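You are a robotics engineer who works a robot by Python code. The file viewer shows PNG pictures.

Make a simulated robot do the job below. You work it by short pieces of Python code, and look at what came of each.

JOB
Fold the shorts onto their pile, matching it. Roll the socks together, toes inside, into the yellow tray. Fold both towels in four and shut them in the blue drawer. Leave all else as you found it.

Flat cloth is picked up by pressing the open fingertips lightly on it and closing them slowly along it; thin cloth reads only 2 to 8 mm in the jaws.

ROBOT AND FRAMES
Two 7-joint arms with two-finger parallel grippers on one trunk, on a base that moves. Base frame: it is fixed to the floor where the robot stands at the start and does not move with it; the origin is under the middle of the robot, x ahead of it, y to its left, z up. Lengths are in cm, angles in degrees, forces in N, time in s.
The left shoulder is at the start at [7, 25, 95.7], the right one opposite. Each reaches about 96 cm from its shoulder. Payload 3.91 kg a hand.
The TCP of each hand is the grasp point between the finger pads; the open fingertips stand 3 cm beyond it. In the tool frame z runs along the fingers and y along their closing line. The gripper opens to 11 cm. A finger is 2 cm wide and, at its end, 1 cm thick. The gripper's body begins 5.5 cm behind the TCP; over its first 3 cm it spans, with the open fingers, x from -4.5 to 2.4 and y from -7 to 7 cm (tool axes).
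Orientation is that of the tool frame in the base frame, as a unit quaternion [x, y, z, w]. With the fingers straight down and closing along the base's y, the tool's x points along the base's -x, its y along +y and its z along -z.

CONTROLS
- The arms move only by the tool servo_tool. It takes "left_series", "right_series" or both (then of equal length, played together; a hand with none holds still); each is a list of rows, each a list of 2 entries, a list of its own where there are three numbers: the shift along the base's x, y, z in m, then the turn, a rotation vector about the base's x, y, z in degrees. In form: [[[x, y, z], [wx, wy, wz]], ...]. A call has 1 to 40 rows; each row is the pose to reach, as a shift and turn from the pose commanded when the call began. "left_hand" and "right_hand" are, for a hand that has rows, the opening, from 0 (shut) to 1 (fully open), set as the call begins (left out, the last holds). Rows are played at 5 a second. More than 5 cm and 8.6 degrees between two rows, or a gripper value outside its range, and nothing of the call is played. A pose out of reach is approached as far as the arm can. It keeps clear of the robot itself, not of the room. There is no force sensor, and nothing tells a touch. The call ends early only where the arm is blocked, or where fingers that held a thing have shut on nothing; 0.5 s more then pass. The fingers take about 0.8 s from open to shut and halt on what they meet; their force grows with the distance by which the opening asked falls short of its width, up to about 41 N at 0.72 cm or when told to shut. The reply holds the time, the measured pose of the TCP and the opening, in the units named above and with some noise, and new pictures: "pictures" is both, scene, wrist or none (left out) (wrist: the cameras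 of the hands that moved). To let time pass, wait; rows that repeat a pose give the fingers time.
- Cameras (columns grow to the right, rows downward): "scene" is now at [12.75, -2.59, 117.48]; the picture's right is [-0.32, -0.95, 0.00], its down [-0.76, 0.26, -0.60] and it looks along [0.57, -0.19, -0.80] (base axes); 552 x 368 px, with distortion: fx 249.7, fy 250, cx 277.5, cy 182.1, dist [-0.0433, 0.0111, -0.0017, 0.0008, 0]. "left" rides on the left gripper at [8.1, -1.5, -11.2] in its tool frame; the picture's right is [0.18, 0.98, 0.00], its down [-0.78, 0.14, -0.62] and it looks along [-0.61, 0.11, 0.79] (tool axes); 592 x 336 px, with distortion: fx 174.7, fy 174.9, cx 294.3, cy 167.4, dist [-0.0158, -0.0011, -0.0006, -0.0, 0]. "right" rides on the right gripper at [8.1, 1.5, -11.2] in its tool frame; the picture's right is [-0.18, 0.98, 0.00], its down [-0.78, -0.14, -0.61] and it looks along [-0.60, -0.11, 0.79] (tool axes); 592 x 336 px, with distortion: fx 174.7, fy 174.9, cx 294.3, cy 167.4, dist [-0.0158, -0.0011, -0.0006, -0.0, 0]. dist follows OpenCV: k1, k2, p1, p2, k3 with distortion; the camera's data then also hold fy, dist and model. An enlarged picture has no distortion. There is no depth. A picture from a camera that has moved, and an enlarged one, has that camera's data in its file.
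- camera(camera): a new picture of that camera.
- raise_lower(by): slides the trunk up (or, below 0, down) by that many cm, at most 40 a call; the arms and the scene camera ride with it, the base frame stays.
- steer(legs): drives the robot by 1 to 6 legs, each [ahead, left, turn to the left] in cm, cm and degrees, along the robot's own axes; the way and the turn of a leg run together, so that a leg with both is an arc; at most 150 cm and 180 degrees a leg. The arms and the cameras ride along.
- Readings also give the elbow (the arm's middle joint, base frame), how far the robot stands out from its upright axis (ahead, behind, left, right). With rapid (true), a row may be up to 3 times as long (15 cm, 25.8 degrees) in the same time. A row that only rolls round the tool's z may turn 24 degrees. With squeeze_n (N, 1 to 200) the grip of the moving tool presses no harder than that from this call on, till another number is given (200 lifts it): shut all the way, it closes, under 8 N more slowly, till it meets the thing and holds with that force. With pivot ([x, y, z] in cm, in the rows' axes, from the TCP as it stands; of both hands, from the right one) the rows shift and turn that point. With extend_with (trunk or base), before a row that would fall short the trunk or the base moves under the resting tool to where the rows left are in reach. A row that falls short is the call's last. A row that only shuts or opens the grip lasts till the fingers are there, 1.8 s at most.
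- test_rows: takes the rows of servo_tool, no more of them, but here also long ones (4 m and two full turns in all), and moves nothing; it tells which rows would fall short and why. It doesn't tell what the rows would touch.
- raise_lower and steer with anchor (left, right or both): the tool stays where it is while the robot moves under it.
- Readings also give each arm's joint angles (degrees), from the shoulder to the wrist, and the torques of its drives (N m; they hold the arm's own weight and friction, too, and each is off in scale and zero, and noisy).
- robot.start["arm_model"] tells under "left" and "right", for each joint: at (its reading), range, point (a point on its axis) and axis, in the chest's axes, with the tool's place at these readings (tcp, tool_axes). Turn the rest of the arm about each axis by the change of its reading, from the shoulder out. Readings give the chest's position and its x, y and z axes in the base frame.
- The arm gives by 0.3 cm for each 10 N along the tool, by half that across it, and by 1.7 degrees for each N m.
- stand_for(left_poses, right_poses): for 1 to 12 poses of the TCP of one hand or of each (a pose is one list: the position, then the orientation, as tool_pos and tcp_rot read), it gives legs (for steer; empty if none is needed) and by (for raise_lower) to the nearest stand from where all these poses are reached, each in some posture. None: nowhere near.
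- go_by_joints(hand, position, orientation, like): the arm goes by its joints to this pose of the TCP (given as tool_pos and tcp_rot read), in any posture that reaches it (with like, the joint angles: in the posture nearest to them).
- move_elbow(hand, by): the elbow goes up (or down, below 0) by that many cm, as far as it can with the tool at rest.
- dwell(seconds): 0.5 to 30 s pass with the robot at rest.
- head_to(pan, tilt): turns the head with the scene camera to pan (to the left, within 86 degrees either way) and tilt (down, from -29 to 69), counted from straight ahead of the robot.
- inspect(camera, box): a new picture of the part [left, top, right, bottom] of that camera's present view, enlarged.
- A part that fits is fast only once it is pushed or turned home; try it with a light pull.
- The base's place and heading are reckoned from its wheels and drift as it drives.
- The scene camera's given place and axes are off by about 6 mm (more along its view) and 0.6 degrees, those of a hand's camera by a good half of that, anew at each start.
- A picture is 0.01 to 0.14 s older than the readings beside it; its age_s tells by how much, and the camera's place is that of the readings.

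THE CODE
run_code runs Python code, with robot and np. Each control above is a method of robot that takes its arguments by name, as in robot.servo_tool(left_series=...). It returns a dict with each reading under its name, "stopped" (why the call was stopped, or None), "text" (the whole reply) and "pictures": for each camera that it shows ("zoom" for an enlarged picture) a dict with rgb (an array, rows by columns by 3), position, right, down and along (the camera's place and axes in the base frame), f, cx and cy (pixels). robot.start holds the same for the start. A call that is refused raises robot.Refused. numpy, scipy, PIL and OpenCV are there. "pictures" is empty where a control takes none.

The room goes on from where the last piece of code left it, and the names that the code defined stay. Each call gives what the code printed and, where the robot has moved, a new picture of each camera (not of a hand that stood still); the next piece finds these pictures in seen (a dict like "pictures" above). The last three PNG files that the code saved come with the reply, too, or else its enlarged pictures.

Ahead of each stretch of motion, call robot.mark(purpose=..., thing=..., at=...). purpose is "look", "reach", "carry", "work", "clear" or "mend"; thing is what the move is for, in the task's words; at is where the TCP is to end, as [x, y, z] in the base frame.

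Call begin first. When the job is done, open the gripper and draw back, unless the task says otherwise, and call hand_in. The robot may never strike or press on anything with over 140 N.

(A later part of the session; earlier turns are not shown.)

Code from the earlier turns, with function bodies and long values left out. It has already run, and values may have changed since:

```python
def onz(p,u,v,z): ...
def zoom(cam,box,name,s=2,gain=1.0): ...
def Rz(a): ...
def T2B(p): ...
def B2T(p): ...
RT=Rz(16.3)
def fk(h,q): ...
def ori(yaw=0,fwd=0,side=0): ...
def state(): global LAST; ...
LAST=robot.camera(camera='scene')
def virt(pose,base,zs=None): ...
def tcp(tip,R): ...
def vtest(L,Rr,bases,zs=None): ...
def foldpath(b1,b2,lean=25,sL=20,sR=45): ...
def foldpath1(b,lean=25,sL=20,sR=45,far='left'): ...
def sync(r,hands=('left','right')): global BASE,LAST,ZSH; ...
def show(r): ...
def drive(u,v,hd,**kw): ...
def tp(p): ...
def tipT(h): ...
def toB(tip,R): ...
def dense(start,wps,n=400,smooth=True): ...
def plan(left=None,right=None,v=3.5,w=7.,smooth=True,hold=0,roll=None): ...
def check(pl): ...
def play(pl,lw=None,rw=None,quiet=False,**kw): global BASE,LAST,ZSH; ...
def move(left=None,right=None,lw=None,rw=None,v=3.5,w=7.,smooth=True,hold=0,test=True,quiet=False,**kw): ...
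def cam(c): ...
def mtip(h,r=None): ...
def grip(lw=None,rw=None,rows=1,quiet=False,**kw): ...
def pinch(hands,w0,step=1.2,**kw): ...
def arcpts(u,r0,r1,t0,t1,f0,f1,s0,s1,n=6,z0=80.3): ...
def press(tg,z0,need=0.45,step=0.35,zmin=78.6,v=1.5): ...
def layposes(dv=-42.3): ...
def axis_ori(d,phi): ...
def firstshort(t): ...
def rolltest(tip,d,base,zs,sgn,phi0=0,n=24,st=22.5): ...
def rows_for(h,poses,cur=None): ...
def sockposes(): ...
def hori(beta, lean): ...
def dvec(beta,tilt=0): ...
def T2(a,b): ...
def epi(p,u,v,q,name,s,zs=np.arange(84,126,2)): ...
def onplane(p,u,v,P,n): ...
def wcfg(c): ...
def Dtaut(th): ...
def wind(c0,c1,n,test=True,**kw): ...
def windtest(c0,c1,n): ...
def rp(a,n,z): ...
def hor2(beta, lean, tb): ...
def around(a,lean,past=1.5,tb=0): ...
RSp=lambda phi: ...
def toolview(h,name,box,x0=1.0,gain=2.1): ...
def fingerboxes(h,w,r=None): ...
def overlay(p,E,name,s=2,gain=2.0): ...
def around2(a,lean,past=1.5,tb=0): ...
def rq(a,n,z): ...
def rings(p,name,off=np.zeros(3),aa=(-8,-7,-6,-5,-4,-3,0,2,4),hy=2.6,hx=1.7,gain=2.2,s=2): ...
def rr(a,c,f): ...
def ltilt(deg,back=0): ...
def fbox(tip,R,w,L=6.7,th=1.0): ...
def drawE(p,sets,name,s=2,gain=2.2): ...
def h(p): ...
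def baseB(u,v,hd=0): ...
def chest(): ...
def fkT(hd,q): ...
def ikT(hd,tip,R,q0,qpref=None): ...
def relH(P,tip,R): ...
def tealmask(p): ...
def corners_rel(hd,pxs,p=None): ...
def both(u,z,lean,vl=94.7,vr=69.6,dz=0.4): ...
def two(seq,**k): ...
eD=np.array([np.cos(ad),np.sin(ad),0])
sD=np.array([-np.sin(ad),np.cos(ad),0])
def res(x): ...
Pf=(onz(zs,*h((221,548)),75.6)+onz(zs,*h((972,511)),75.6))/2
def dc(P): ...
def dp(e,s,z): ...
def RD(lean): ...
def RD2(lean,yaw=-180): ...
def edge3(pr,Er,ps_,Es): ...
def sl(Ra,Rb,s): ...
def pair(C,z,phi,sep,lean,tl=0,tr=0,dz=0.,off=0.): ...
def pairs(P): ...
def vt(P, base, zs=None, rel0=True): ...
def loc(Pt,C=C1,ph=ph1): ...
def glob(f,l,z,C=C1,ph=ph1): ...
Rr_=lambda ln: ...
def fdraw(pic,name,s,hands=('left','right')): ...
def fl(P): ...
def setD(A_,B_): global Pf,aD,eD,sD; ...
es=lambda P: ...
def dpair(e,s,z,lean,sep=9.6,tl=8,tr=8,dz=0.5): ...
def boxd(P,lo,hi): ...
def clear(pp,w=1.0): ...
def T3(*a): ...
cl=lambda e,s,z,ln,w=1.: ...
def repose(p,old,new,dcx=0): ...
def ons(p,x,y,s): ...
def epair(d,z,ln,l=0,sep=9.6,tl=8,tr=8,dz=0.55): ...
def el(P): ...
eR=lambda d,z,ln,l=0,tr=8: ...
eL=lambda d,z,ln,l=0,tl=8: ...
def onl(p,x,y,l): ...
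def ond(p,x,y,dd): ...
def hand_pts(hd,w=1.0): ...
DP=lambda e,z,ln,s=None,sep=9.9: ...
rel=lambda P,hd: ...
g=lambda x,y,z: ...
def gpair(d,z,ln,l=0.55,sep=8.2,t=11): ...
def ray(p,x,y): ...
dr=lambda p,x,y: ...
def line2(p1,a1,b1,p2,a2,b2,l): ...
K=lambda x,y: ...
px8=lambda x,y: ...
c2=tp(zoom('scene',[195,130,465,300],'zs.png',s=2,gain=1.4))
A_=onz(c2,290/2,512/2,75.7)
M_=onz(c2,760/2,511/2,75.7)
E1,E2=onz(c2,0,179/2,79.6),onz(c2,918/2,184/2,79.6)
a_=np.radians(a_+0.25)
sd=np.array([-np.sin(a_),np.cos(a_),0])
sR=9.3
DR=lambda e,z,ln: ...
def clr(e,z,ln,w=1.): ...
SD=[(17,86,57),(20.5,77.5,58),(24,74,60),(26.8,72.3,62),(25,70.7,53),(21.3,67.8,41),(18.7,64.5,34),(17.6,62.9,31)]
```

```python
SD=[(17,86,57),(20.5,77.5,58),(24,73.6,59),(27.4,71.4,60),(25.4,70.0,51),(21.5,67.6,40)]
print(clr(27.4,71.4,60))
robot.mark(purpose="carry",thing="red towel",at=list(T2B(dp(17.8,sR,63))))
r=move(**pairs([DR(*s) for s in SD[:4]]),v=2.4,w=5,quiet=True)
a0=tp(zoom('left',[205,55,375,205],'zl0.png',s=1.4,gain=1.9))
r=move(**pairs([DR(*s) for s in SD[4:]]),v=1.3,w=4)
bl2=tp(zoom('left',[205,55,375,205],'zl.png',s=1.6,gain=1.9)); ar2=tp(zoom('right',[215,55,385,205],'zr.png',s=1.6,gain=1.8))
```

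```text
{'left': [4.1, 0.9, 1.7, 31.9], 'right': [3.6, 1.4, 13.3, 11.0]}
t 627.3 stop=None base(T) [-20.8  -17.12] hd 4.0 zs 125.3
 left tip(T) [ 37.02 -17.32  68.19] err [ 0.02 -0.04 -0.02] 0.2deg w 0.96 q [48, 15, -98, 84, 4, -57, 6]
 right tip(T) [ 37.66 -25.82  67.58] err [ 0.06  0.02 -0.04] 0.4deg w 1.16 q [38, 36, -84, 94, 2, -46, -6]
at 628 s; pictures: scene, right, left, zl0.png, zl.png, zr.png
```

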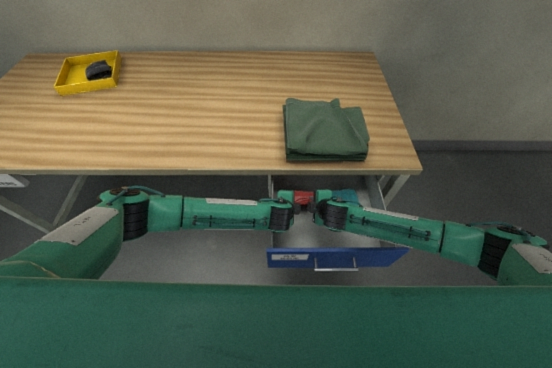

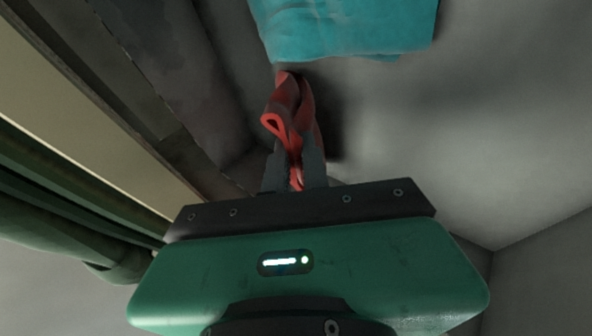

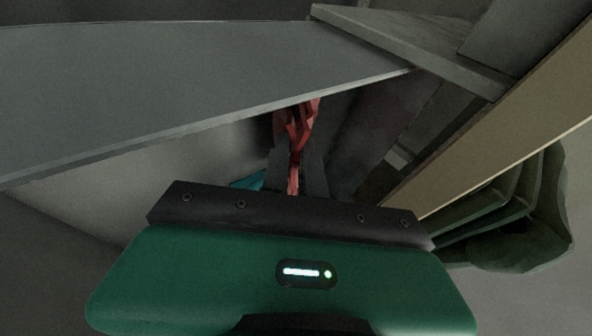

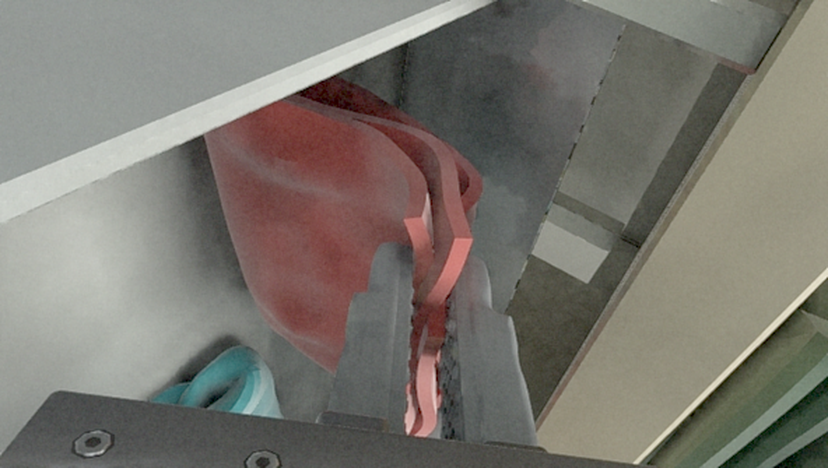

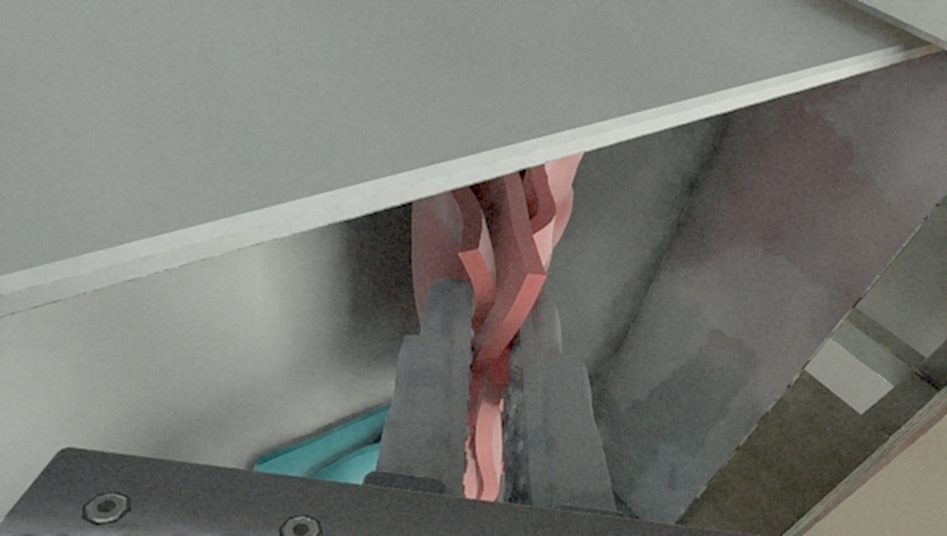

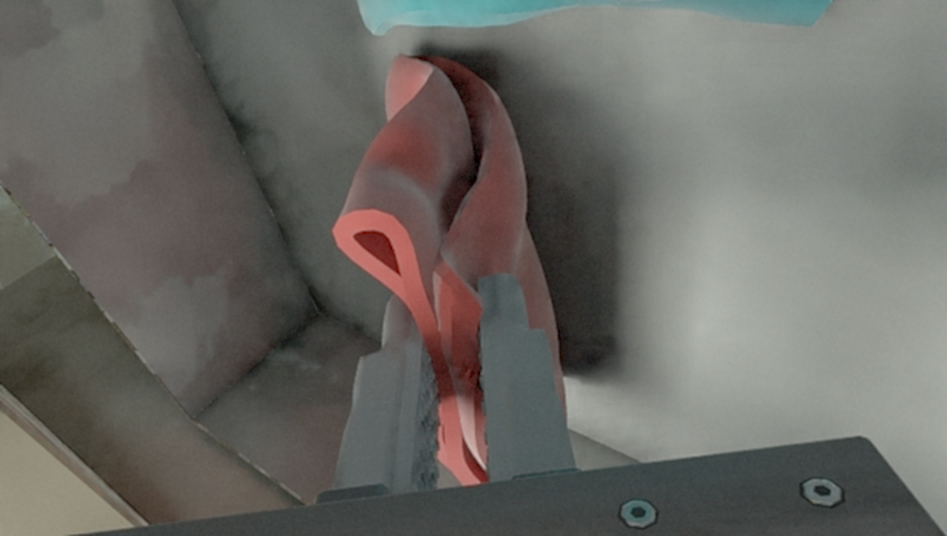

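```python
for s in [(17.8,63,32),(15.6,66.6,31),(14.6,71.5,27),(15,84,20)]: print(s,clr(*s,3.0))
r=move(**pairs([DR(18.9,64.6,34),DR(17.8,63.0,32)]),v=1.3,w=4,quiet=True)
robot.mark(purpose="clear",thing="red towel",at=list(T2B(dp(14.6,sR,72))))
r=grip(lw=3.0,rw=3.0,squeeze_n=200,quiet=True)
r=move(**pairs([DR(15.6,66.6,31),DR(14.6,71.5,27)]),v=1.6,w=4)
bl2=tp(zoom('left',[185,45,405,205],'zl.png',s=1.8,gain=1.9)); ar2=tp(zoom('right',[185,25,405,205],'zr.png',s=1.8,gain=1.8))
```

```text
(17.8, 63, 32) {'left': [1.8, 8.6, 1.0, 31.9], 'right': [1.5, 8.8, 13.3, 10.2]}
(15.6, 66.6, 31) {'left': [1.6, 10.2, 1.7, 31.9], 'right': [1.4, 10.2, 13.3, 11.5]}
(14.6, 71.5, 27) {'left': [4.0, 10.3, 4.7, 31.9], 'right': [3.7, 10.5, 13.3, 14.8]}
(15, 84, 20) {'left': [13.5, 10.9, 14.1, 34.7], 'right': [13.2, 10.6, 18.6, 25.7]}
t 636.9 stop=None base(T) [-20.8  -17.12] hd 4.0 zs 125.2
 left tip(T) [ 30.11 -17.88  72.06] err [ 0.   -0.14 -0.03] 0.2deg w 3.04 q [50, 18, -97, 98, 21, -67, 2]
 right tip(T) [ 30.62 -26.41  71.53] err [-0.09 -0.09  0.03] 0.2deg w 2.96 q [42, 42, -87, 108, 20, -57, -10]
at 637 s; pictures: scene, right, left, zl.png, zr.png
```

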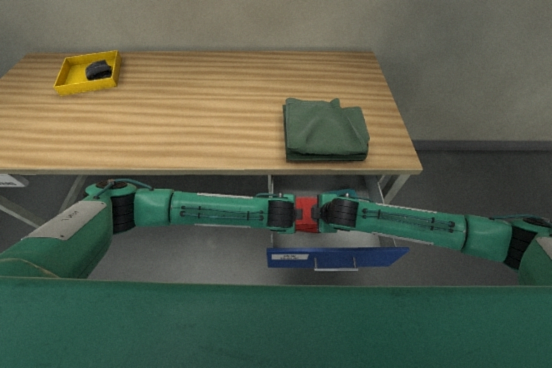

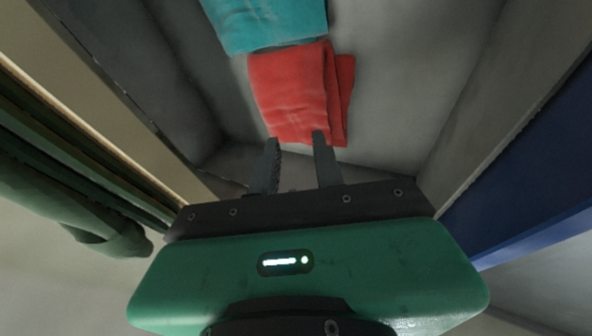

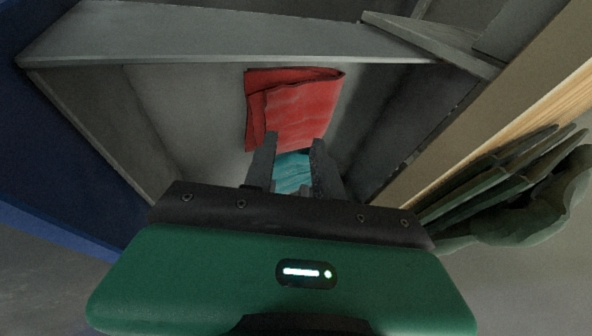

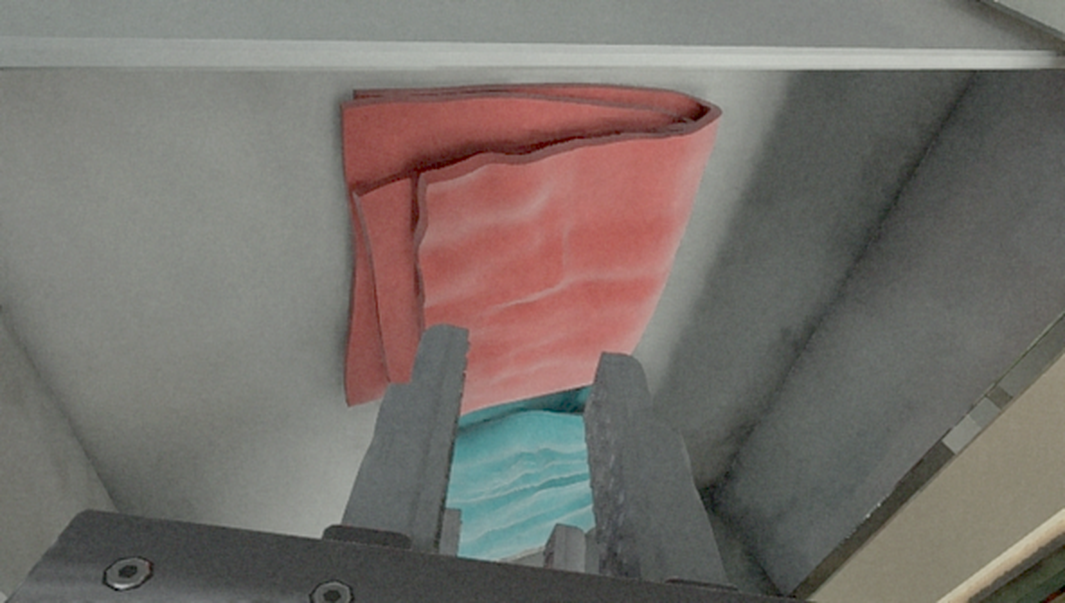

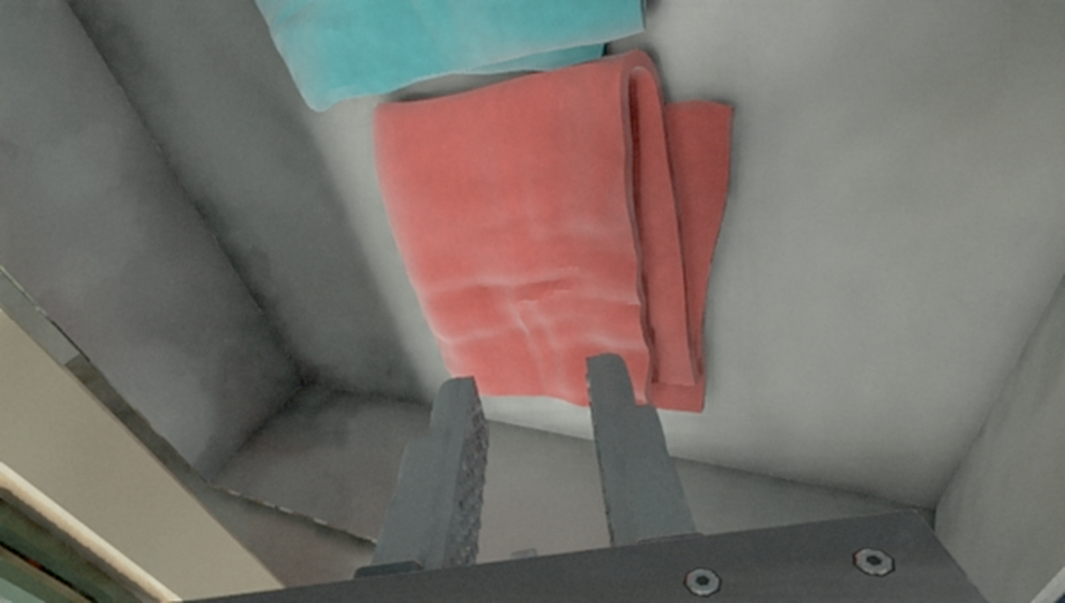

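```python
import inspect as _i
print(tipT('left'), tipT('right'))
print({k:v for k,v in LAST.items() if k not in ('pictures',)}['text'])
```

```text
(array([ 30.11, -17.75,  72.1 ]), Rotation.from_matrix(array([[ 0.02,  0.89,  0.46],
                            [ 0.99,  0.06, -0.16],
                            [-0.17,  0.45, -0.87]]))) (array([ 30.71, -26.33,  71.5 ]), Rotation.from_matrix(array([[ 0.15, -0.89,  0.43],
                            [-0.97, -0.06,  0.22],
                            [-0.17, -0.45, -0.87]])))
t: 636.9
left_tool_pos: [32.47, -8.64, 74.69]
left_tcp_rot: [0.571, 0.782, 0.137, 0.208]
left_gripper_width: 3.04
left_joint angles: [50.4, 18.3, -96.7, 97.5, 21.3, -66.6, 2.1]
left_joint torques: [17.44, -3.54, 7.36, 6.01, -0.2, 0.07, -0.34]
left_elbow: [6.73, 23.81, 100.42]
right_tool_pos: [35.74, -17.76, 74.15]
right_tcp_rot: [0.806, -0.535, 0.056, -0.245]
right_gripper_width: 2.96
right_joint angles: [41.8, 41.5, -86.7, 107.8, 20.3, -57.2, -10.5]
right_joint torques: [17.39, 6.72, 6.62, 5.79, -0.41, 0.23, -0.04]
right_elbow: [28.41, -59.5, 102.02]
left joints allow a turn about the tool's z of: [170.0, -150.0]
right joints allow a turn about the tool's z of: [250.0, -220.0]
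trunk travel left (down, up): [-68.8, 25.2]
robot x, y, heading: [-15.16, -22.27, 20.3]
stands out: [54.0, 29.0, 42.0, 57.0]
chest position: [-14.78, -22.3, 125.17]
chest axes: [[0.9378, 0.3471, -0.0034], [-0.3471, 0.9378, 0.0008], [0.0034, 0.0005, 1.0]]
head pan, tilt: [0.1, 56.1]
at 637 s; pictures: none, as the robot has not moved
```

```python
RH=Rz(aD)*ori(90,66,0)
bar=dp(-3.5,0,69.25)
tz=RH.apply([0,0,1])
pre=bar-4*tz
p1=DR(15,84,20)
Lrest=(np.array([14,10,96.]),ori(-45,20,0))
Rmid=(dp(0,-8,88),Rz(aD)*ori(90,40,0))
Rmid2=(dp(-8,-3,79),Rz(aD)*ori(90,58,0))
pl=plan(left=[p1[0],Lrest],right=[p1[1],Rmid])
print(check(pl))
pl=plan(left=[p1[0],Lrest,Lrest,Lrest,Lrest],right=[p1[1],Rmid,Rmid2,(pre,RH),(bar+2*tz,RH)])
print(check(pl))
pl=plan(right=[p1[1],Rmid,Rmid2,(pre,RH),(bar+2*tz,RH),(bar+2*tz+26.5*eD,RH)])
print(check(pl))
print(pre,bar,tz)
```

```text
left hand would fall short: row 12, 13, 14 (row 12: joint 4 at its end (1 is at the shoulder); short by 1.9 cm and 2.0 degrees; the last pose is in reach with the trunk moved by 10.0 cm; with extend_with the robot looks for a place from which the rows are in reach)
right hand would fall short: row 12, 13, 14 (row 12: joint 4 at its end (1 is at the shoulder); short by 0.9 cm and 1.0 degrees; the last pose is in reach with the trunk moved by 5.0 cm; with extend_with the robot looks for a place from which the rows are in reach)
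left hand would fall short: row 12, 13, 14, 15, 16, 17, 18, 19, 20, 21, 22 (row 12: joint 4 at its end (1 is at the shoulder); short by 1.9 cm and 2.0 degrees; the last pose is in reach with the trunk moved by 10.0 cm; with extend_with the robot looks for a place from which the rows are in reach)
right hand would fall short: row 12, 13, 14, 15 (row 12: joint 4 at its end (1 is at the shoulder); short by 0.3 cm and 0.0 degrees; another posture of the arm reaches the last pose; with extend_with the robot looks for a place from which the rows are in reach)
right hand would fall short: row 9, 10, 11 (row 9: joint 4 at its end (1 is at the shoulder); short by 1.0 cm and 1.0 degrees; another posture of the arm reaches the last pose; with extend_with the robot looks for a place from which the rows are in reach)
[  9.35 -32.83  70.88] [ 13.   -32.57  69.25] [ 0.91  0.06 -0.41]
at 637 s; pictures: scene
```

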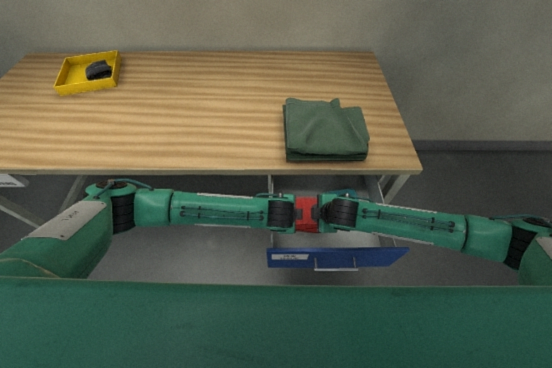

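```python
for Lrest in [(np.array([22,10,88.]),ori(-60,10,0)),(np.array([20,12,86.]),ori(-70,10,-10))]:
    print(check(plan(left=[p1[0],Lrest])))
for Rmid,Rmid2 in [((dp(2,-8,82),Rz(aD)*ori(90,18,10)),(dp(-7,-5,77),Rz(aD)*ori(90,30,5))),((dp(2,-12,82),Rz(aD)*ori(90,18,20)),(dp(-8,-7,76),Rz(aD)*ori(90,35,12)))]:
    print(check(plan(right=[p1[1],Rmid,Rmid2,(pre,RH),(bar+2*tz,RH),(bar+2*tz+26.5*eD,RH)])))
```

```text
every row is in reach
every row is in reach
every row is in reach
every row is in reach
at 637 s; pictures: scene
```

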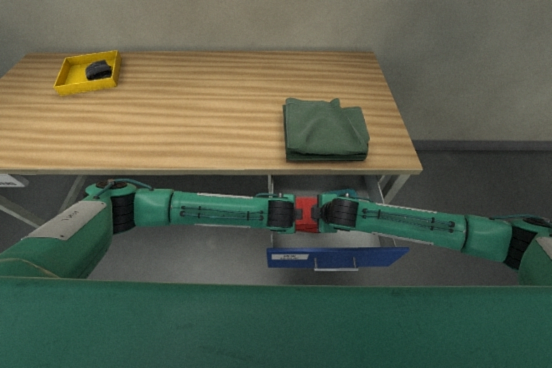

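```python
Lrest=(np.array([22,10,88.]),ori(-60,10,0))
Rmid,Rmid2=(dp(2,-9,83),Rz(aD)*ori(90,18,12)),(dp(-8,-5,78),Rz(aD)*ori(90,32,6))
pre=bar-5*tz
pl=plan(left=[p1[0],Lrest,Lrest,Lrest],right=[p1[1],Rmid,Rmid2,(pre,RH)])
print(check(pl))
mn={'left':np.full(4,99.),'right':np.full(4,99.)}
for a_,b_ in zip(pl['left'],pl['right']):
    pp=[(B2T(p+3*R.apply([0,0,1])),RT.inv()*R) for p,R in (a_,b_)]
    c_=clear(pp,4.5)
    for k in mn: mn[k]=np.minimum(mn[k],c_[k])
    print(es(pp[1][0]),c_)
print(mn)
```

```text
every row is in reach
[14.65  5.   73.19] {'left': [np.float64(4.9), np.float64(9.2), np.float64(5.1), np.float64(32.0)], 'right': [np.float64(4.6), np.float64(9.3), np.float64(13.4), np.float64(16.2)]}
[14.76  5.   76.56] {'left': [np.float64(7.6), np.float64(9.0), np.float64(7.1), np.float64(32.4)], 'right': [np.float64(7.1), np.float64(9.0), np.float64(14.3), np.float64(19.1)]}
[14.86  4.99 79.93] {'left': [np.float64(10.2), np.float64(9.0), np.float64(10.0), np.float64(33.2)], 'right': [np.float64(9.9), np.float64(8.9), np.float64(15.8), np.float64(22.0)]}
[14.16  4.15 82.45] {'left': [np.float64(11.7), np.float64(10.2), np.float64(12.1), np.float64(35.7)], 'right': [np.float64(10.9), np.float64(10.2), np.float64(18.1), np.float64(23.9)]}
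[12.78  2.62 83.43] {'left': [np.float64(12.0), np.float64(11.4), np.float64(13.3), np.float64(39.0)], 'right': [np.float64(10.3), np.float64(11.8), np.float64(19.9), np.float64(24.1)]}
[11.25  0.97 83.67] {'left': [np.float64(12.0), np.float64(12.5), np.float64(14.3), np.float64(42.2)], 'right': [np.float64(9.3), np.float64(13.3), np.float64(21.3), np.float64(22.8)]}
[ 9.7  -0.71 83.59] {'left': [np.float64(12.5), np.float64(13.3), np.float64(15.3), np.float64(45.4)], 'right': [np.float64(8.2), np.float64(14.7), np.float64(22.7), np.float64(21.4)]}
[ 8.14 -2.38 83.47] {'left': [np.float64(13.4), np.float64(14.1), np.float64(16.7), np.float64(48.6)], 'right': [np.float64(7.2), np.float64(16.2), np.float64(24.0), np.float64(20.0)]}
[ 6.59 -4.06 83.35] {'left': [np.float64(15.1), np.float64(15.0), np.float64(18.5), np.float64(51.8)], 'right': [np.float64(6.5), np.float64(17.7), np.float64(25.4), np.float64(18.6)]}
[ 5.07 -5.56 83.19] {'left': [np.float64(17.3), np.float64(15.8), np.float64(20.7), np.float64(55.0)], 'right': [np.float64(6.1), np.float64(19.1), np.float64(26.6), np.float64(17.4)]}
[ 3.6  -6.69 82.96] {'left': [np.float64(19.8), np.float64(16.6), np.float64(23.2), np.float64(58.2)], 'right': [np.float64(5.9), np.float64(20.5), np.float64(27.5), np.float64(16.5)]}
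[ 2.08 -7.5  82.6 ] {'left': [np.float64(22.3), np.float64(17.4), np.float64(25.7), np.float64(61.3)], 'right': [np.float64(5.6), np.float64(21.9), np.float64(28.1), np.float64(15.7)]}
[-0.9  -7.79 81.53] {'left': [np.float64(22.3), np.float64(17.4), np.float64(25.7), np.float64(61.3)], 'right': [np.float64(5.8), np.float64(24.8), np.float64(28.1), np.float64(15.1)]}
[-3.62 -6.75 80.19] {'left': [np.float64(22.3), np.float64(17.4), np.float64(25.7), np.float64(61.3)], 'right': [np.float64(5.6), np.float64(27.5), np.float64(27.1), np.float64(15.8)]}
[-6.2  -5.58 78.71] {'left': [np.float64(22.3), np.float64(17.4), np.float64(25.7), np.float64(61.3)], 'right': [np.float64(5.5), np.float64(30.2), np.float64(26.3), np.float64(16.3)]}
[-7.59 -4.42 77.2 ] {'left': [np.float64(22.3), np.float64(17.4), np.float64(25.7), np.float64(61.3)], 'right': [np.float64(5.8), np.float64(31.7), np.float64(25.0), np.float64(17.0)]}
[-8.01 -3.47 75.94] {'left': [np.float64(22.3), np.float64(17.4), np.float64(25.7), np.float64(61.3)], 'right': [np.float64(6.0), np.float64(32.4), np.float64(24.0), np.float64(17.5)]}
[-8.03 -2.48 74.61] {'left': [np.float64(22.3), np.float64(17.4), np.float64(25.7), np.float64(61.3)], 'right': [np.float64(6.0), np.float64(32.7), np.float64(22.8), np.float64(18.1)]}
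[-8.05 -1.49 73.28] {'left': [np.float64(22.3), np.float64(17.4), np.float64(25.7), np.float64(61.3)], 'right': [np.float64(6.2), np.float64(33.0), np.float64(21.6), np.float64(18.7)]}
[-8.06 -0.5  71.95] {'left': [np.float64(22.3), np.float64(17.4), np.float64(25.7), np.float64(61.3)], 'right': [np.float64(6.6), np.float64(33.4), np.float64(20.4), np.float64(19.5)]}
[-8.07  0.   71.28] {'left': [np.float64(22.3), np.float64(17.4), np.float64(25.7), np.float64(61.3)], 'right': [np.float64(6.7), np.float64(33.6), np.float64(19.9), np.float64(19.9)]}
{'left': array([ 4.9,  9. ,  5.1, 32. ]), 'right': array([ 4.6,  8.9, 13.4, 15.1])}
at 637 s; pictures: scene
```

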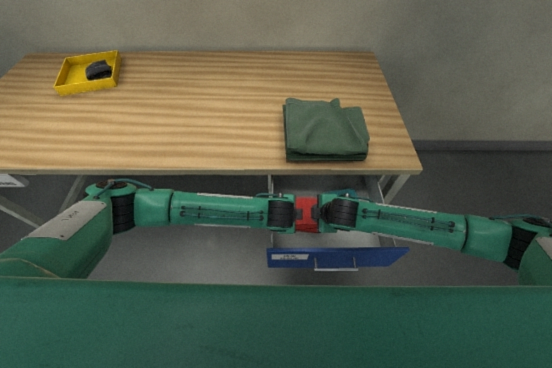

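```python
robot.mark(purpose='reach',thing='handle of the blue drawer',at=[float(x) for x in T2B(pre-3*tz)])
r=play(pl,lw=4.5,rw=4.5)
pic=cam('scene')
z1=zoom('scene',[250,160,430,280],'z1.png')
```

```text
t 641.7 stop=None base(T) [-20.8  -17.12] hd 4.0 zs 125.2
 left tip(T) [22.02  9.94 87.98] err [ 0.   -0.06 -0.02] 0.4deg w 4.52 q [58, 59, -82, 129, 56, -81, 7]
 right tip(T) [  8.37 -32.88  71.33] err [-0.08  0.    0.04] 0.3deg w 4.44 q [9, 44, -100, 114, -64, -87, 22]
at 642 s; pictures: scene, right, left, z1.png
```

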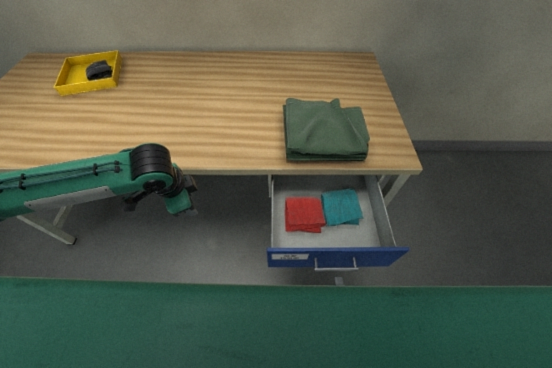

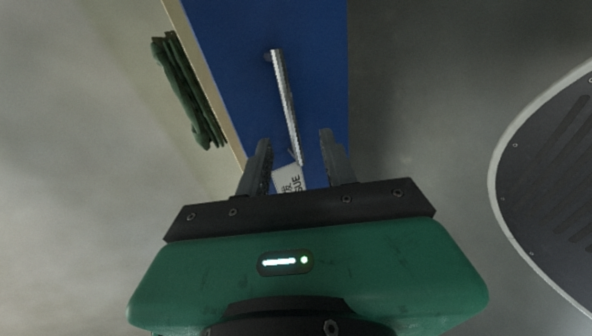

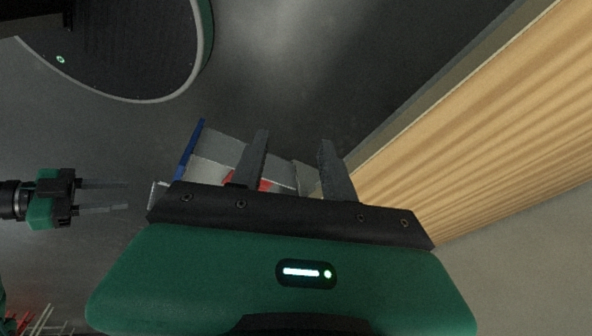

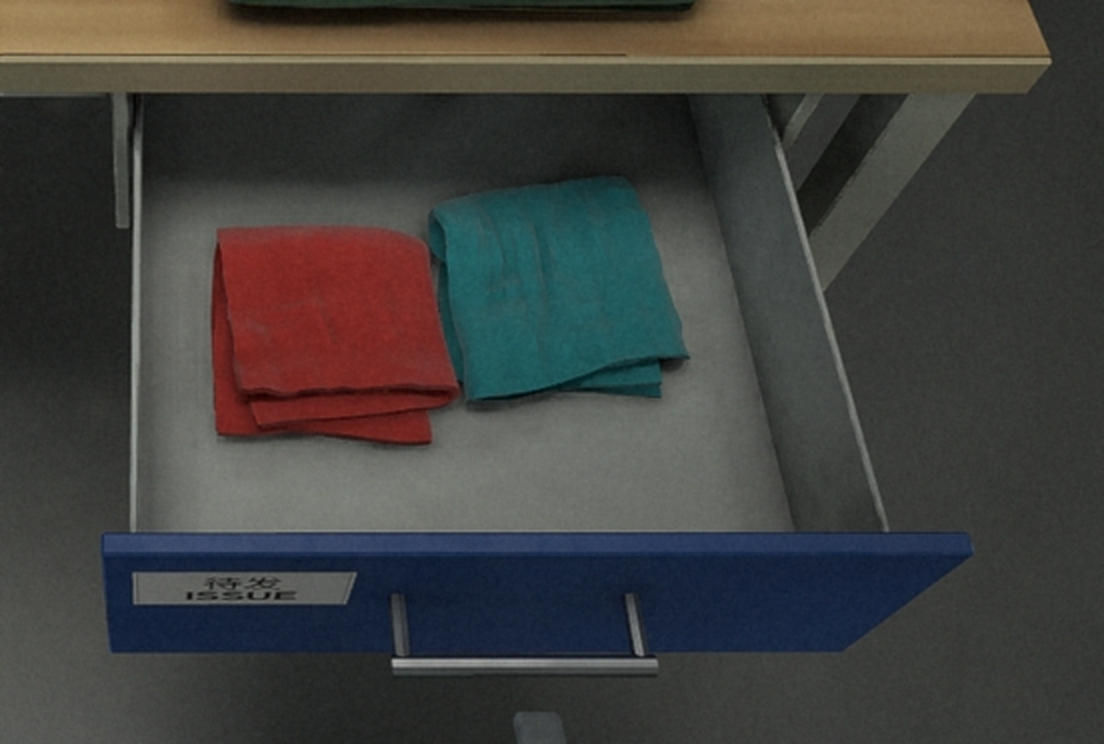

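```python
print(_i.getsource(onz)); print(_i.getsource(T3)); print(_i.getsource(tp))
pz=tp(z1)
for nm,px,zz in [('red bot L',(217,435),60.5),('red bot R',(430,442),60.5),('red top1 L',(240,390),62),('red top2 L',(260,427),61.2),('red tube R',(458,397),61.8),('red far L',(218,229),61.5),('red far R',(425,240),61.5),
                 ('teal top R',(688,357),61.7),('teal bot R',(660,396),60.6),('teal near L',(470,400),61.5),('teal far L',(432,208),61.5),('teal far R',(628,180),61.5),
                 ('bar L',(392,666),69.25),('bar R',(657,666),69.25)]:
    print(nm,es(onz(pz,px,zz)))
z2=zoom('right',[220,30,380,200],'z2.png')
```

```text
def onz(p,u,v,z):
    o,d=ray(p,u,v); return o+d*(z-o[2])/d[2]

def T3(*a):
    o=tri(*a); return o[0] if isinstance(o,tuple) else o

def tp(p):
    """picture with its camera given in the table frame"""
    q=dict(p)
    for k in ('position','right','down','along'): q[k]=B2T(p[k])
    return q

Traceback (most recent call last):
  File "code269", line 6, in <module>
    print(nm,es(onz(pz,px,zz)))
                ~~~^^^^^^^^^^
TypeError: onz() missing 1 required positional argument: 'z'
at 642 s; pictures: none, as the robot has not moved
```

```python
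for nm,px,zz in [('red bot L',(217,435),60.5),('red bot R',(430,442),60.5),('red top1 L',(240,390),62),('red top2 L',(260,427),61.2),('red tube R',(458,397),61.8),('red far L',(218,229),61.5),('red far R',(425,240),61.5),
                 ('teal top R',(688,357),61.7),('teal bot R',(660,396),60.6),('teal near L',(470,400),61.5),('teal far L',(432,208),61.5),('teal far R',(628,180),61.5),
                 ('bar L',(392,666),69.25),('bar R',(657,666),69.25)]:
    print(nm,es(onz(pz,*px,zz)))
z2=zoom('right',[220,30,380,200],'z2.png')
```

```text
red bot L [-11.58   3.9   60.5 ]
red bot R [-12.17 -18.08  60.5 ]
red top1 L [-7.47  1.31 62.  ]
red top2 L [-10.91  -0.51  61.2 ]
red tube R [ -8.05 -21.56  61.8 ]
red far L [10.59  1.81 61.5 ]
red far R [  9.3  -22.54  61.5 ]
teal top R [ -3.92 -47.61  61.7 ]
teal bot R [ -7.67 -43.7   60.6 ]
teal near L [ -8.29 -22.89  61.5 ]
teal far L [ 13.36 -24.41  61.5 ]
teal far R [ 17.16 -49.67  61.5 ]
bar L [-29.7   -7.21  69.25]
bar R [-29.63 -28.64  69.25]
at 642 s; pictures: z2.png
```

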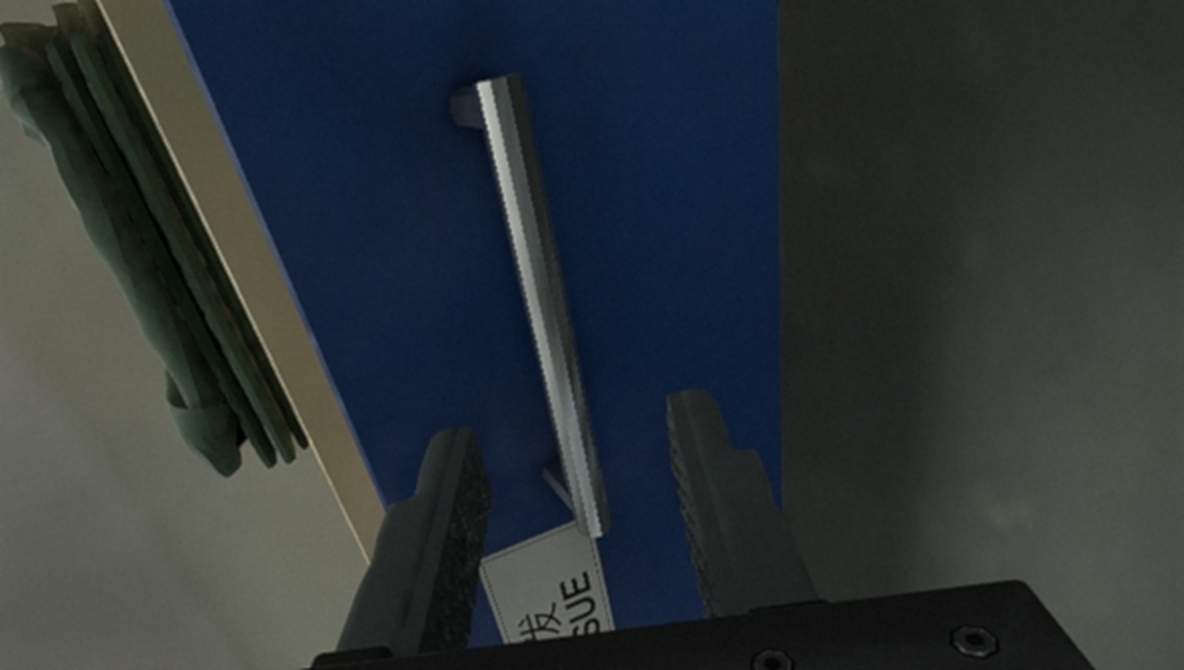

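```python
print(pz['rgb'].shape, z2['rgb'].shape)
for nm,px,zz in [('red bot L',(217,435),60.5),('red bot R',(430,442),60.5),('red top1 L',(240,390),62),('red top2 L',(260,427),61.2),('red tube R',(458,397),61.8),('red far L',(218,229),61.5),('red far R',(425,240),61.5),
                 ('teal top R',(688,357),61.7),('teal bot R',(660,396),60.6),('teal near L',(470,400),61.5),('teal far L',(432,208),61.5),('teal far R',(628,180),61.5),
                 ('bar L',(392,666),69.25),('bar R',(657,666),69.25)]:
    print(nm,es(onz(pz,px[0]/2,px[1]/2,zz)))
p2=tp(z2)
def tri2(a,b):
    (o1,d1),(o2,d2)=a,b
    A=np.c_[d1,-d2]; t=np.linalg.lstsq(A,o2-o1,rcond=None)[0]
    return (o1+t[0]*d1),(o2+t[1]*d2)
for a,b in (((392,666),(597,530)),((657,666),(499,78))):
    print([es(x) for x in tri2(ray(pz,a[0]/2,a[1]/2),ray(p2,b[0]/2,b[1]/2))])
```

```text
(372, 552, 3) (335, 592, 3)
red bot L [12.43 14.81 60.5 ]
red bot R [12.02  1.89 60.5 ]
red top1 L [14.72 13.42 62.  ]
red top2 L [12.66 12.23 61.2 ]
red tube R [14.39  0.15 61.8 ]
red far L [26.35 14.56 61.5 ]
red far R [25.57  1.08 61.5 ]
teal top R [ 17.16 -14.4   61.7 ]
teal bot R [ 15.03 -12.59  60.6 ]
teal near L [14.33 -0.63 61.5 ]
teal far L [28.    0.39 61.5 ]
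teal far R [ 30.23 -12.93  61.5 ]
bar L [-3.51  6.53 69.25]
bar R [-3.47 -6.76 69.25]
[array([-3.51,  6.53, 69.27]), array([-3.4 ,  6.41, 69.32])]
[array([-3.49, -6.73, 69.36]), array([-3.42, -7.16, 69.52])]
at 642 s; pictures: none, as the robot has not moved
```

```python
bar=dp(-3.47,0,69.33); g=bar+1.8*tz
robot.mark(purpose='reach',thing='handle of the blue drawer',at=[float(x) for x in T2B(g-3*tz)])
move(right=[(g,RH)],v=2.5)
r=grip(rw=0,squeeze_n=30)
print(r['right_joint torques'])
if 0.6<r['right_gripper_width']<1.8:
    end=g+26.3*eD
    robot.mark(purpose='work',thing='shut the blue drawer',at=[float(x) for x in T2B(end-3*tz)])
    pl=plan(right=[(g+24.5*eD,RH)],v=2.0)
    pl['right']+=[toB(g+d_*eD,RH) for d_ in (25.3,25.9,26.3)]
    print(check(pl))
    r=play(pl)
    print(r['right_joint torques'], es(mtip('right')), es(end))
    z1=zoom('scene',[250,130,430,250],'z1.png')
```

```text
t 642.9 stop=None base(T) [-20.8  -17.12] hd 4.0 zs 125.2
 left tip(T) [22.03  9.95 87.96] err [ 0.01 -0.05 -0.04] 0.4deg w 4.52 q [58, 59, -82, 129, 56, -81, 7]
 right tip(T) [ 14.7  -32.44  68.61] err [0.03 0.01 0.  ] 0.3deg w 4.44 q [14, 42, -97, 108, -58, -80, 24]
t 644.4 stop=None base(T) [-20.79 -17.12] hd 4.0 zs 125.3
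 left tip(T) [22.    9.97 87.95] err [-0.02 -0.03 -0.05] 0.4deg w 4.52 q [58, 59, -82, 129, 56, -81, 7]
 right tip(T) [ 14.78 -32.43  68.96] err [0.1  0.03 0.34] 0.6deg w 1.20 q [14, 42, -97, 108, -58, -81, 23]
[1.82, 9.37, -1.34, 5.42, 1.17, 0.99, 0.23]
every row is in reach
t 648.2 stop=None base(T) [-20.8  -17.12] hd 4.0 zs 125.2
 left tip(T) [21.97 10.02 87.98] err [-0.04  0.03 -0.02] 0.3deg w 4.52 q [58, 59, -82, 129, 56, -81, 7]
 right tip(T) [ 40.38 -30.2   68.75] err [-0.52  0.41  0.15] 0.5deg w 1.20 q [33, 34, -88, 88, -38, -58, 19]
[20.02, 10.85, 7.92, 1.0, -0.19, -1.15, 0.3] [23.98  0.46 68.75] [24.47 -0.   68.6 ]
at 648 s; pictures: scene, right, z1.png
```

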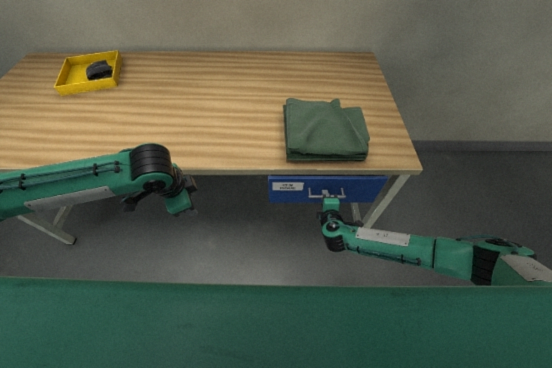

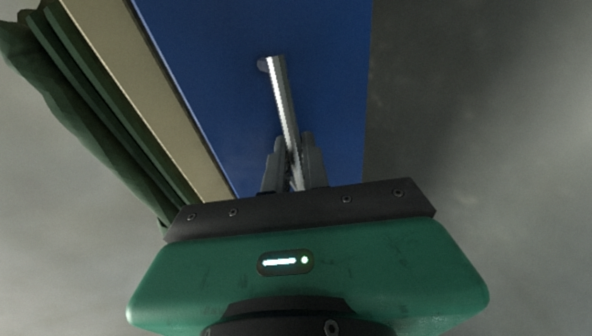

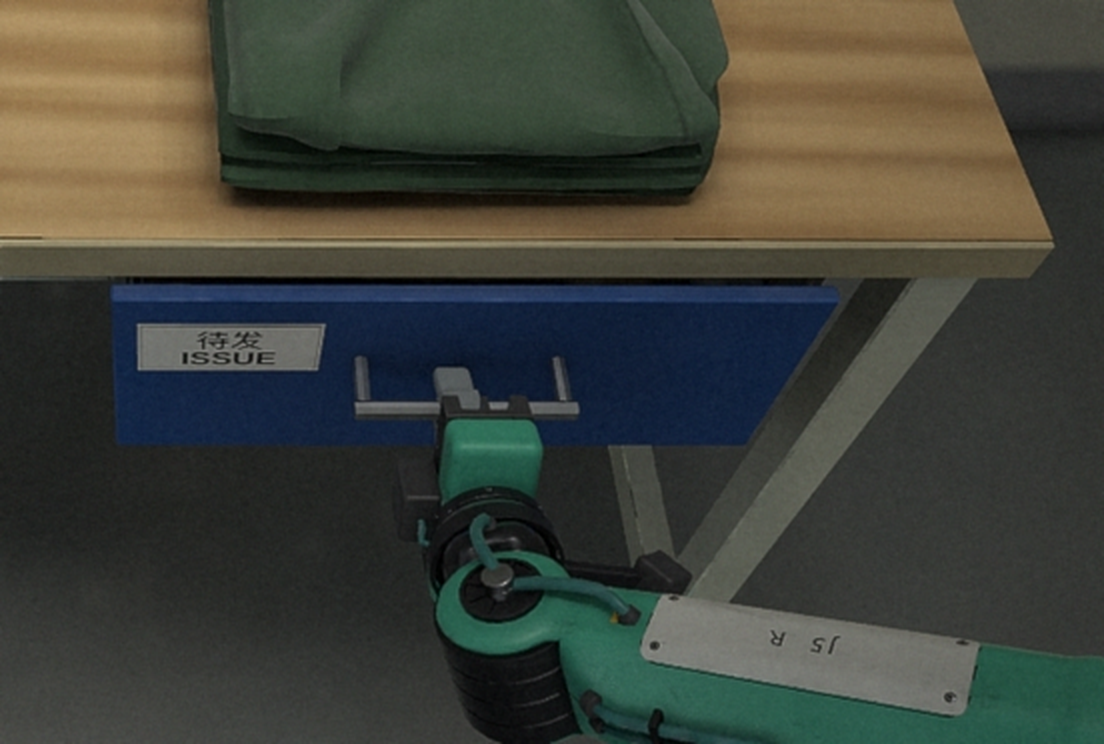

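```python
pz=tp(z1)
for nm,px,zz in [('bar L',(355,409),69.3),('bar R',(578,409),69.3),('panel top back L',(113,286),75.8),('panel top back R',(833,288),75.8),('panel top front L',(112,301),75.8),('panel top front R',(838,302),75.8),('table top edge L',(112,243),79.6),('table top edge R',(1052,243),79.6)]:
    print(nm,es(onz(pz,px[0]/2,px[1]/2,zz)))
z2=zoom('right',[130,0,380,220],'z2.png')
z3=zoom('left',[100,60,400,230],'z3.png')
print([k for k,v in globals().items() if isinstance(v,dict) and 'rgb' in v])
import os; print(sorted(os.listdir('.'))[:80])
```

```text
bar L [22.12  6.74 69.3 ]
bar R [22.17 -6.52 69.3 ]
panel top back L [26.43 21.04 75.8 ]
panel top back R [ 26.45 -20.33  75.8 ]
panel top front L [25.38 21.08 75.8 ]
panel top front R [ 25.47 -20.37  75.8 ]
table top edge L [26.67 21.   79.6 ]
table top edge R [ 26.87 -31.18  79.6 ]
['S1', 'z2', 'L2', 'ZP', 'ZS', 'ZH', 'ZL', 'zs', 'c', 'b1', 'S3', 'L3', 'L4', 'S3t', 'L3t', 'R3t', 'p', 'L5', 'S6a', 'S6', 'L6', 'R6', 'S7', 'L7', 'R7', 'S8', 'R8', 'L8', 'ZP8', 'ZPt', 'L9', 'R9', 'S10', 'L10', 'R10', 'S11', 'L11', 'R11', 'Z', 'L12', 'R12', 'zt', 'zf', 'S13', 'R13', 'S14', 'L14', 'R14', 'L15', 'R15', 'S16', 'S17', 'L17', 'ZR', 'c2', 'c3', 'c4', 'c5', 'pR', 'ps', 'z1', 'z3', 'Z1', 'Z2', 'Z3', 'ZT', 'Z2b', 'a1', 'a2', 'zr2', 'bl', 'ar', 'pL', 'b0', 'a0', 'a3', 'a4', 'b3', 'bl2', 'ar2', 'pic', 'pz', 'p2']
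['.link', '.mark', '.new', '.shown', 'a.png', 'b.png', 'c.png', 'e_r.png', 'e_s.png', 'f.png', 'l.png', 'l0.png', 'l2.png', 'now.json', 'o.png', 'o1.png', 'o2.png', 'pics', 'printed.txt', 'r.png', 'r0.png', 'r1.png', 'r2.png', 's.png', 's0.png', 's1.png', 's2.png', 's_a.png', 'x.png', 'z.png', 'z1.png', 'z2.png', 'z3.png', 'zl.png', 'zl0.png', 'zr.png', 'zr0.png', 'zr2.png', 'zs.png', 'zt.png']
at 648 s; pictures: z2.png, z3.png
```

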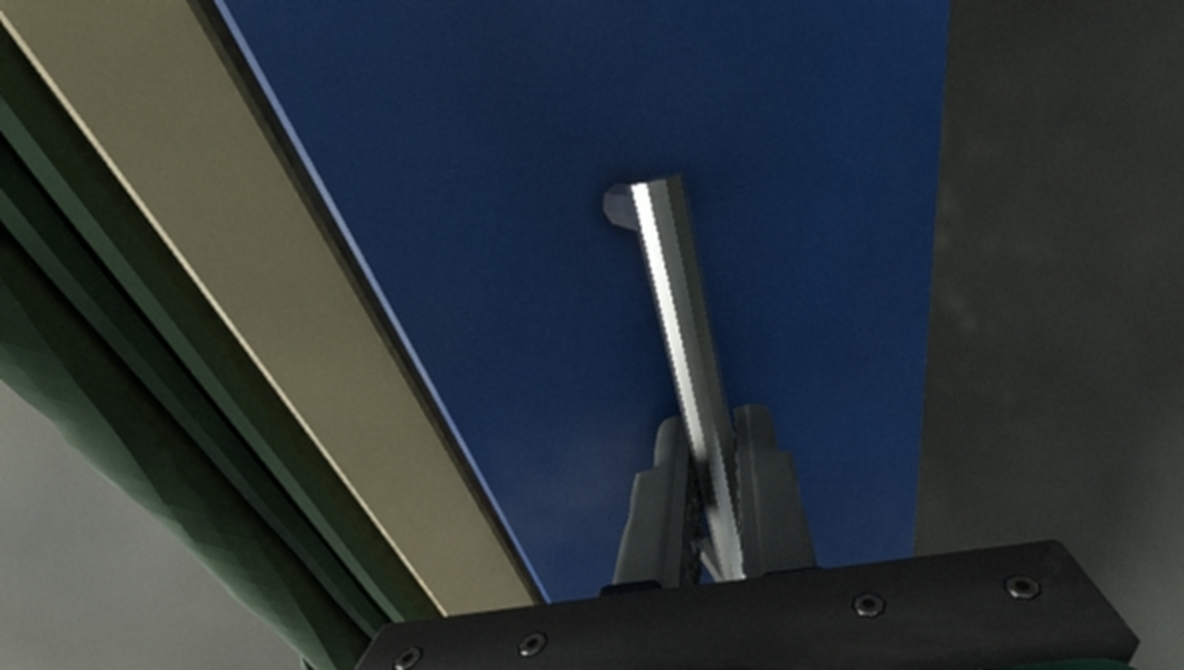

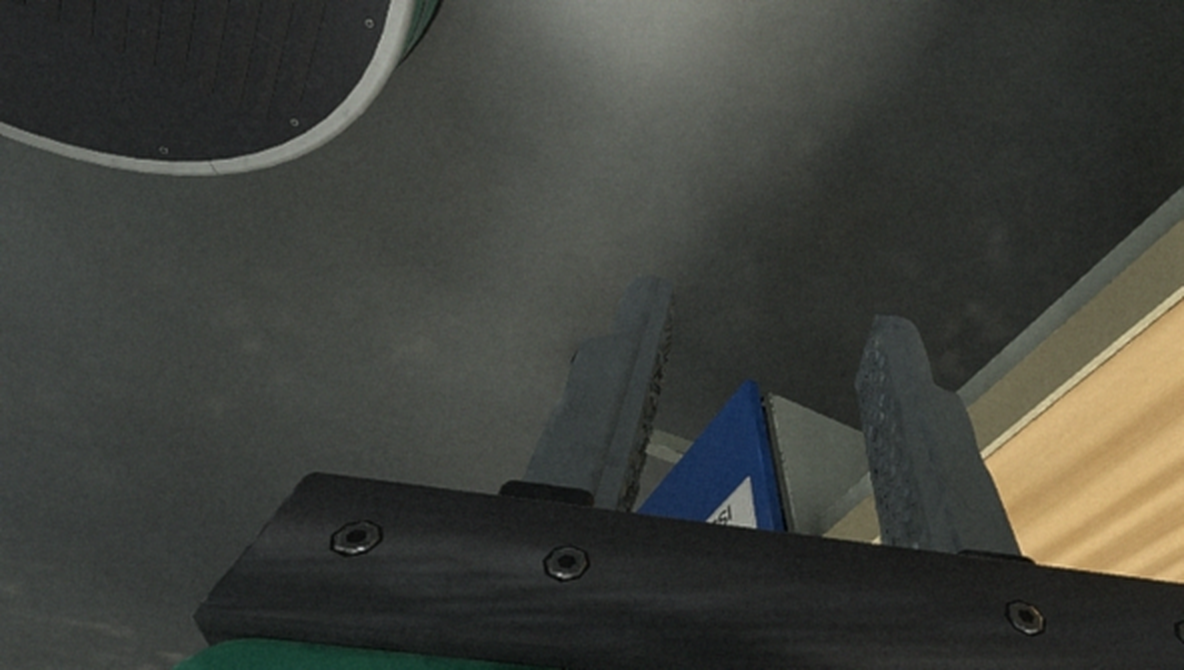

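```python
end=g+27.5*eD+0.4*sD+np.array([0,0,0.15])
robot.mark(purpose='work',thing='shut the blue drawer',at=[float(x) for x in T2B(end-3*tz)])
pl={'right':[toB(g+26.8*eD+0.2*sD+np.array([0,0,0.1]),RH),toB(g+27.2*eD+0.35*sD+np.array([0,0,0.15]),RH),toB(end,RH)]}
r=play(pl)
print(r['right_joint torques'], es(mtip('right')), es(end))
z1=zoom('scene',[250,130,430,250],'z1.png')
z3=zoom('left',[250,130,350,210],'z3.png')
```

```text
t 649.0 stop=None base(T) [-20.8  -17.13] hd 4.0 zs 125.2
 left tip(T) [21.95  9.93 88.01] err [-0.07 -0.07  0.01] 0.4deg w 4.52 q [58, 59, -82, 129, 56, -81, 7]
 right tip(T) [ 41.37 -30.14  68.74] err [-0.7  0.   0. ] 0.6deg w 1.20 q [34, 34, -87, 87, -37, -57, 19]
[24.79, 6.18, 10.86, 3.26, -1.25, -0.41, 0.24] [24.97  0.46 68.74] [25.67  0.4  68.75]
at 649 s; pictures: scene, right, z1.png, z3.png
```

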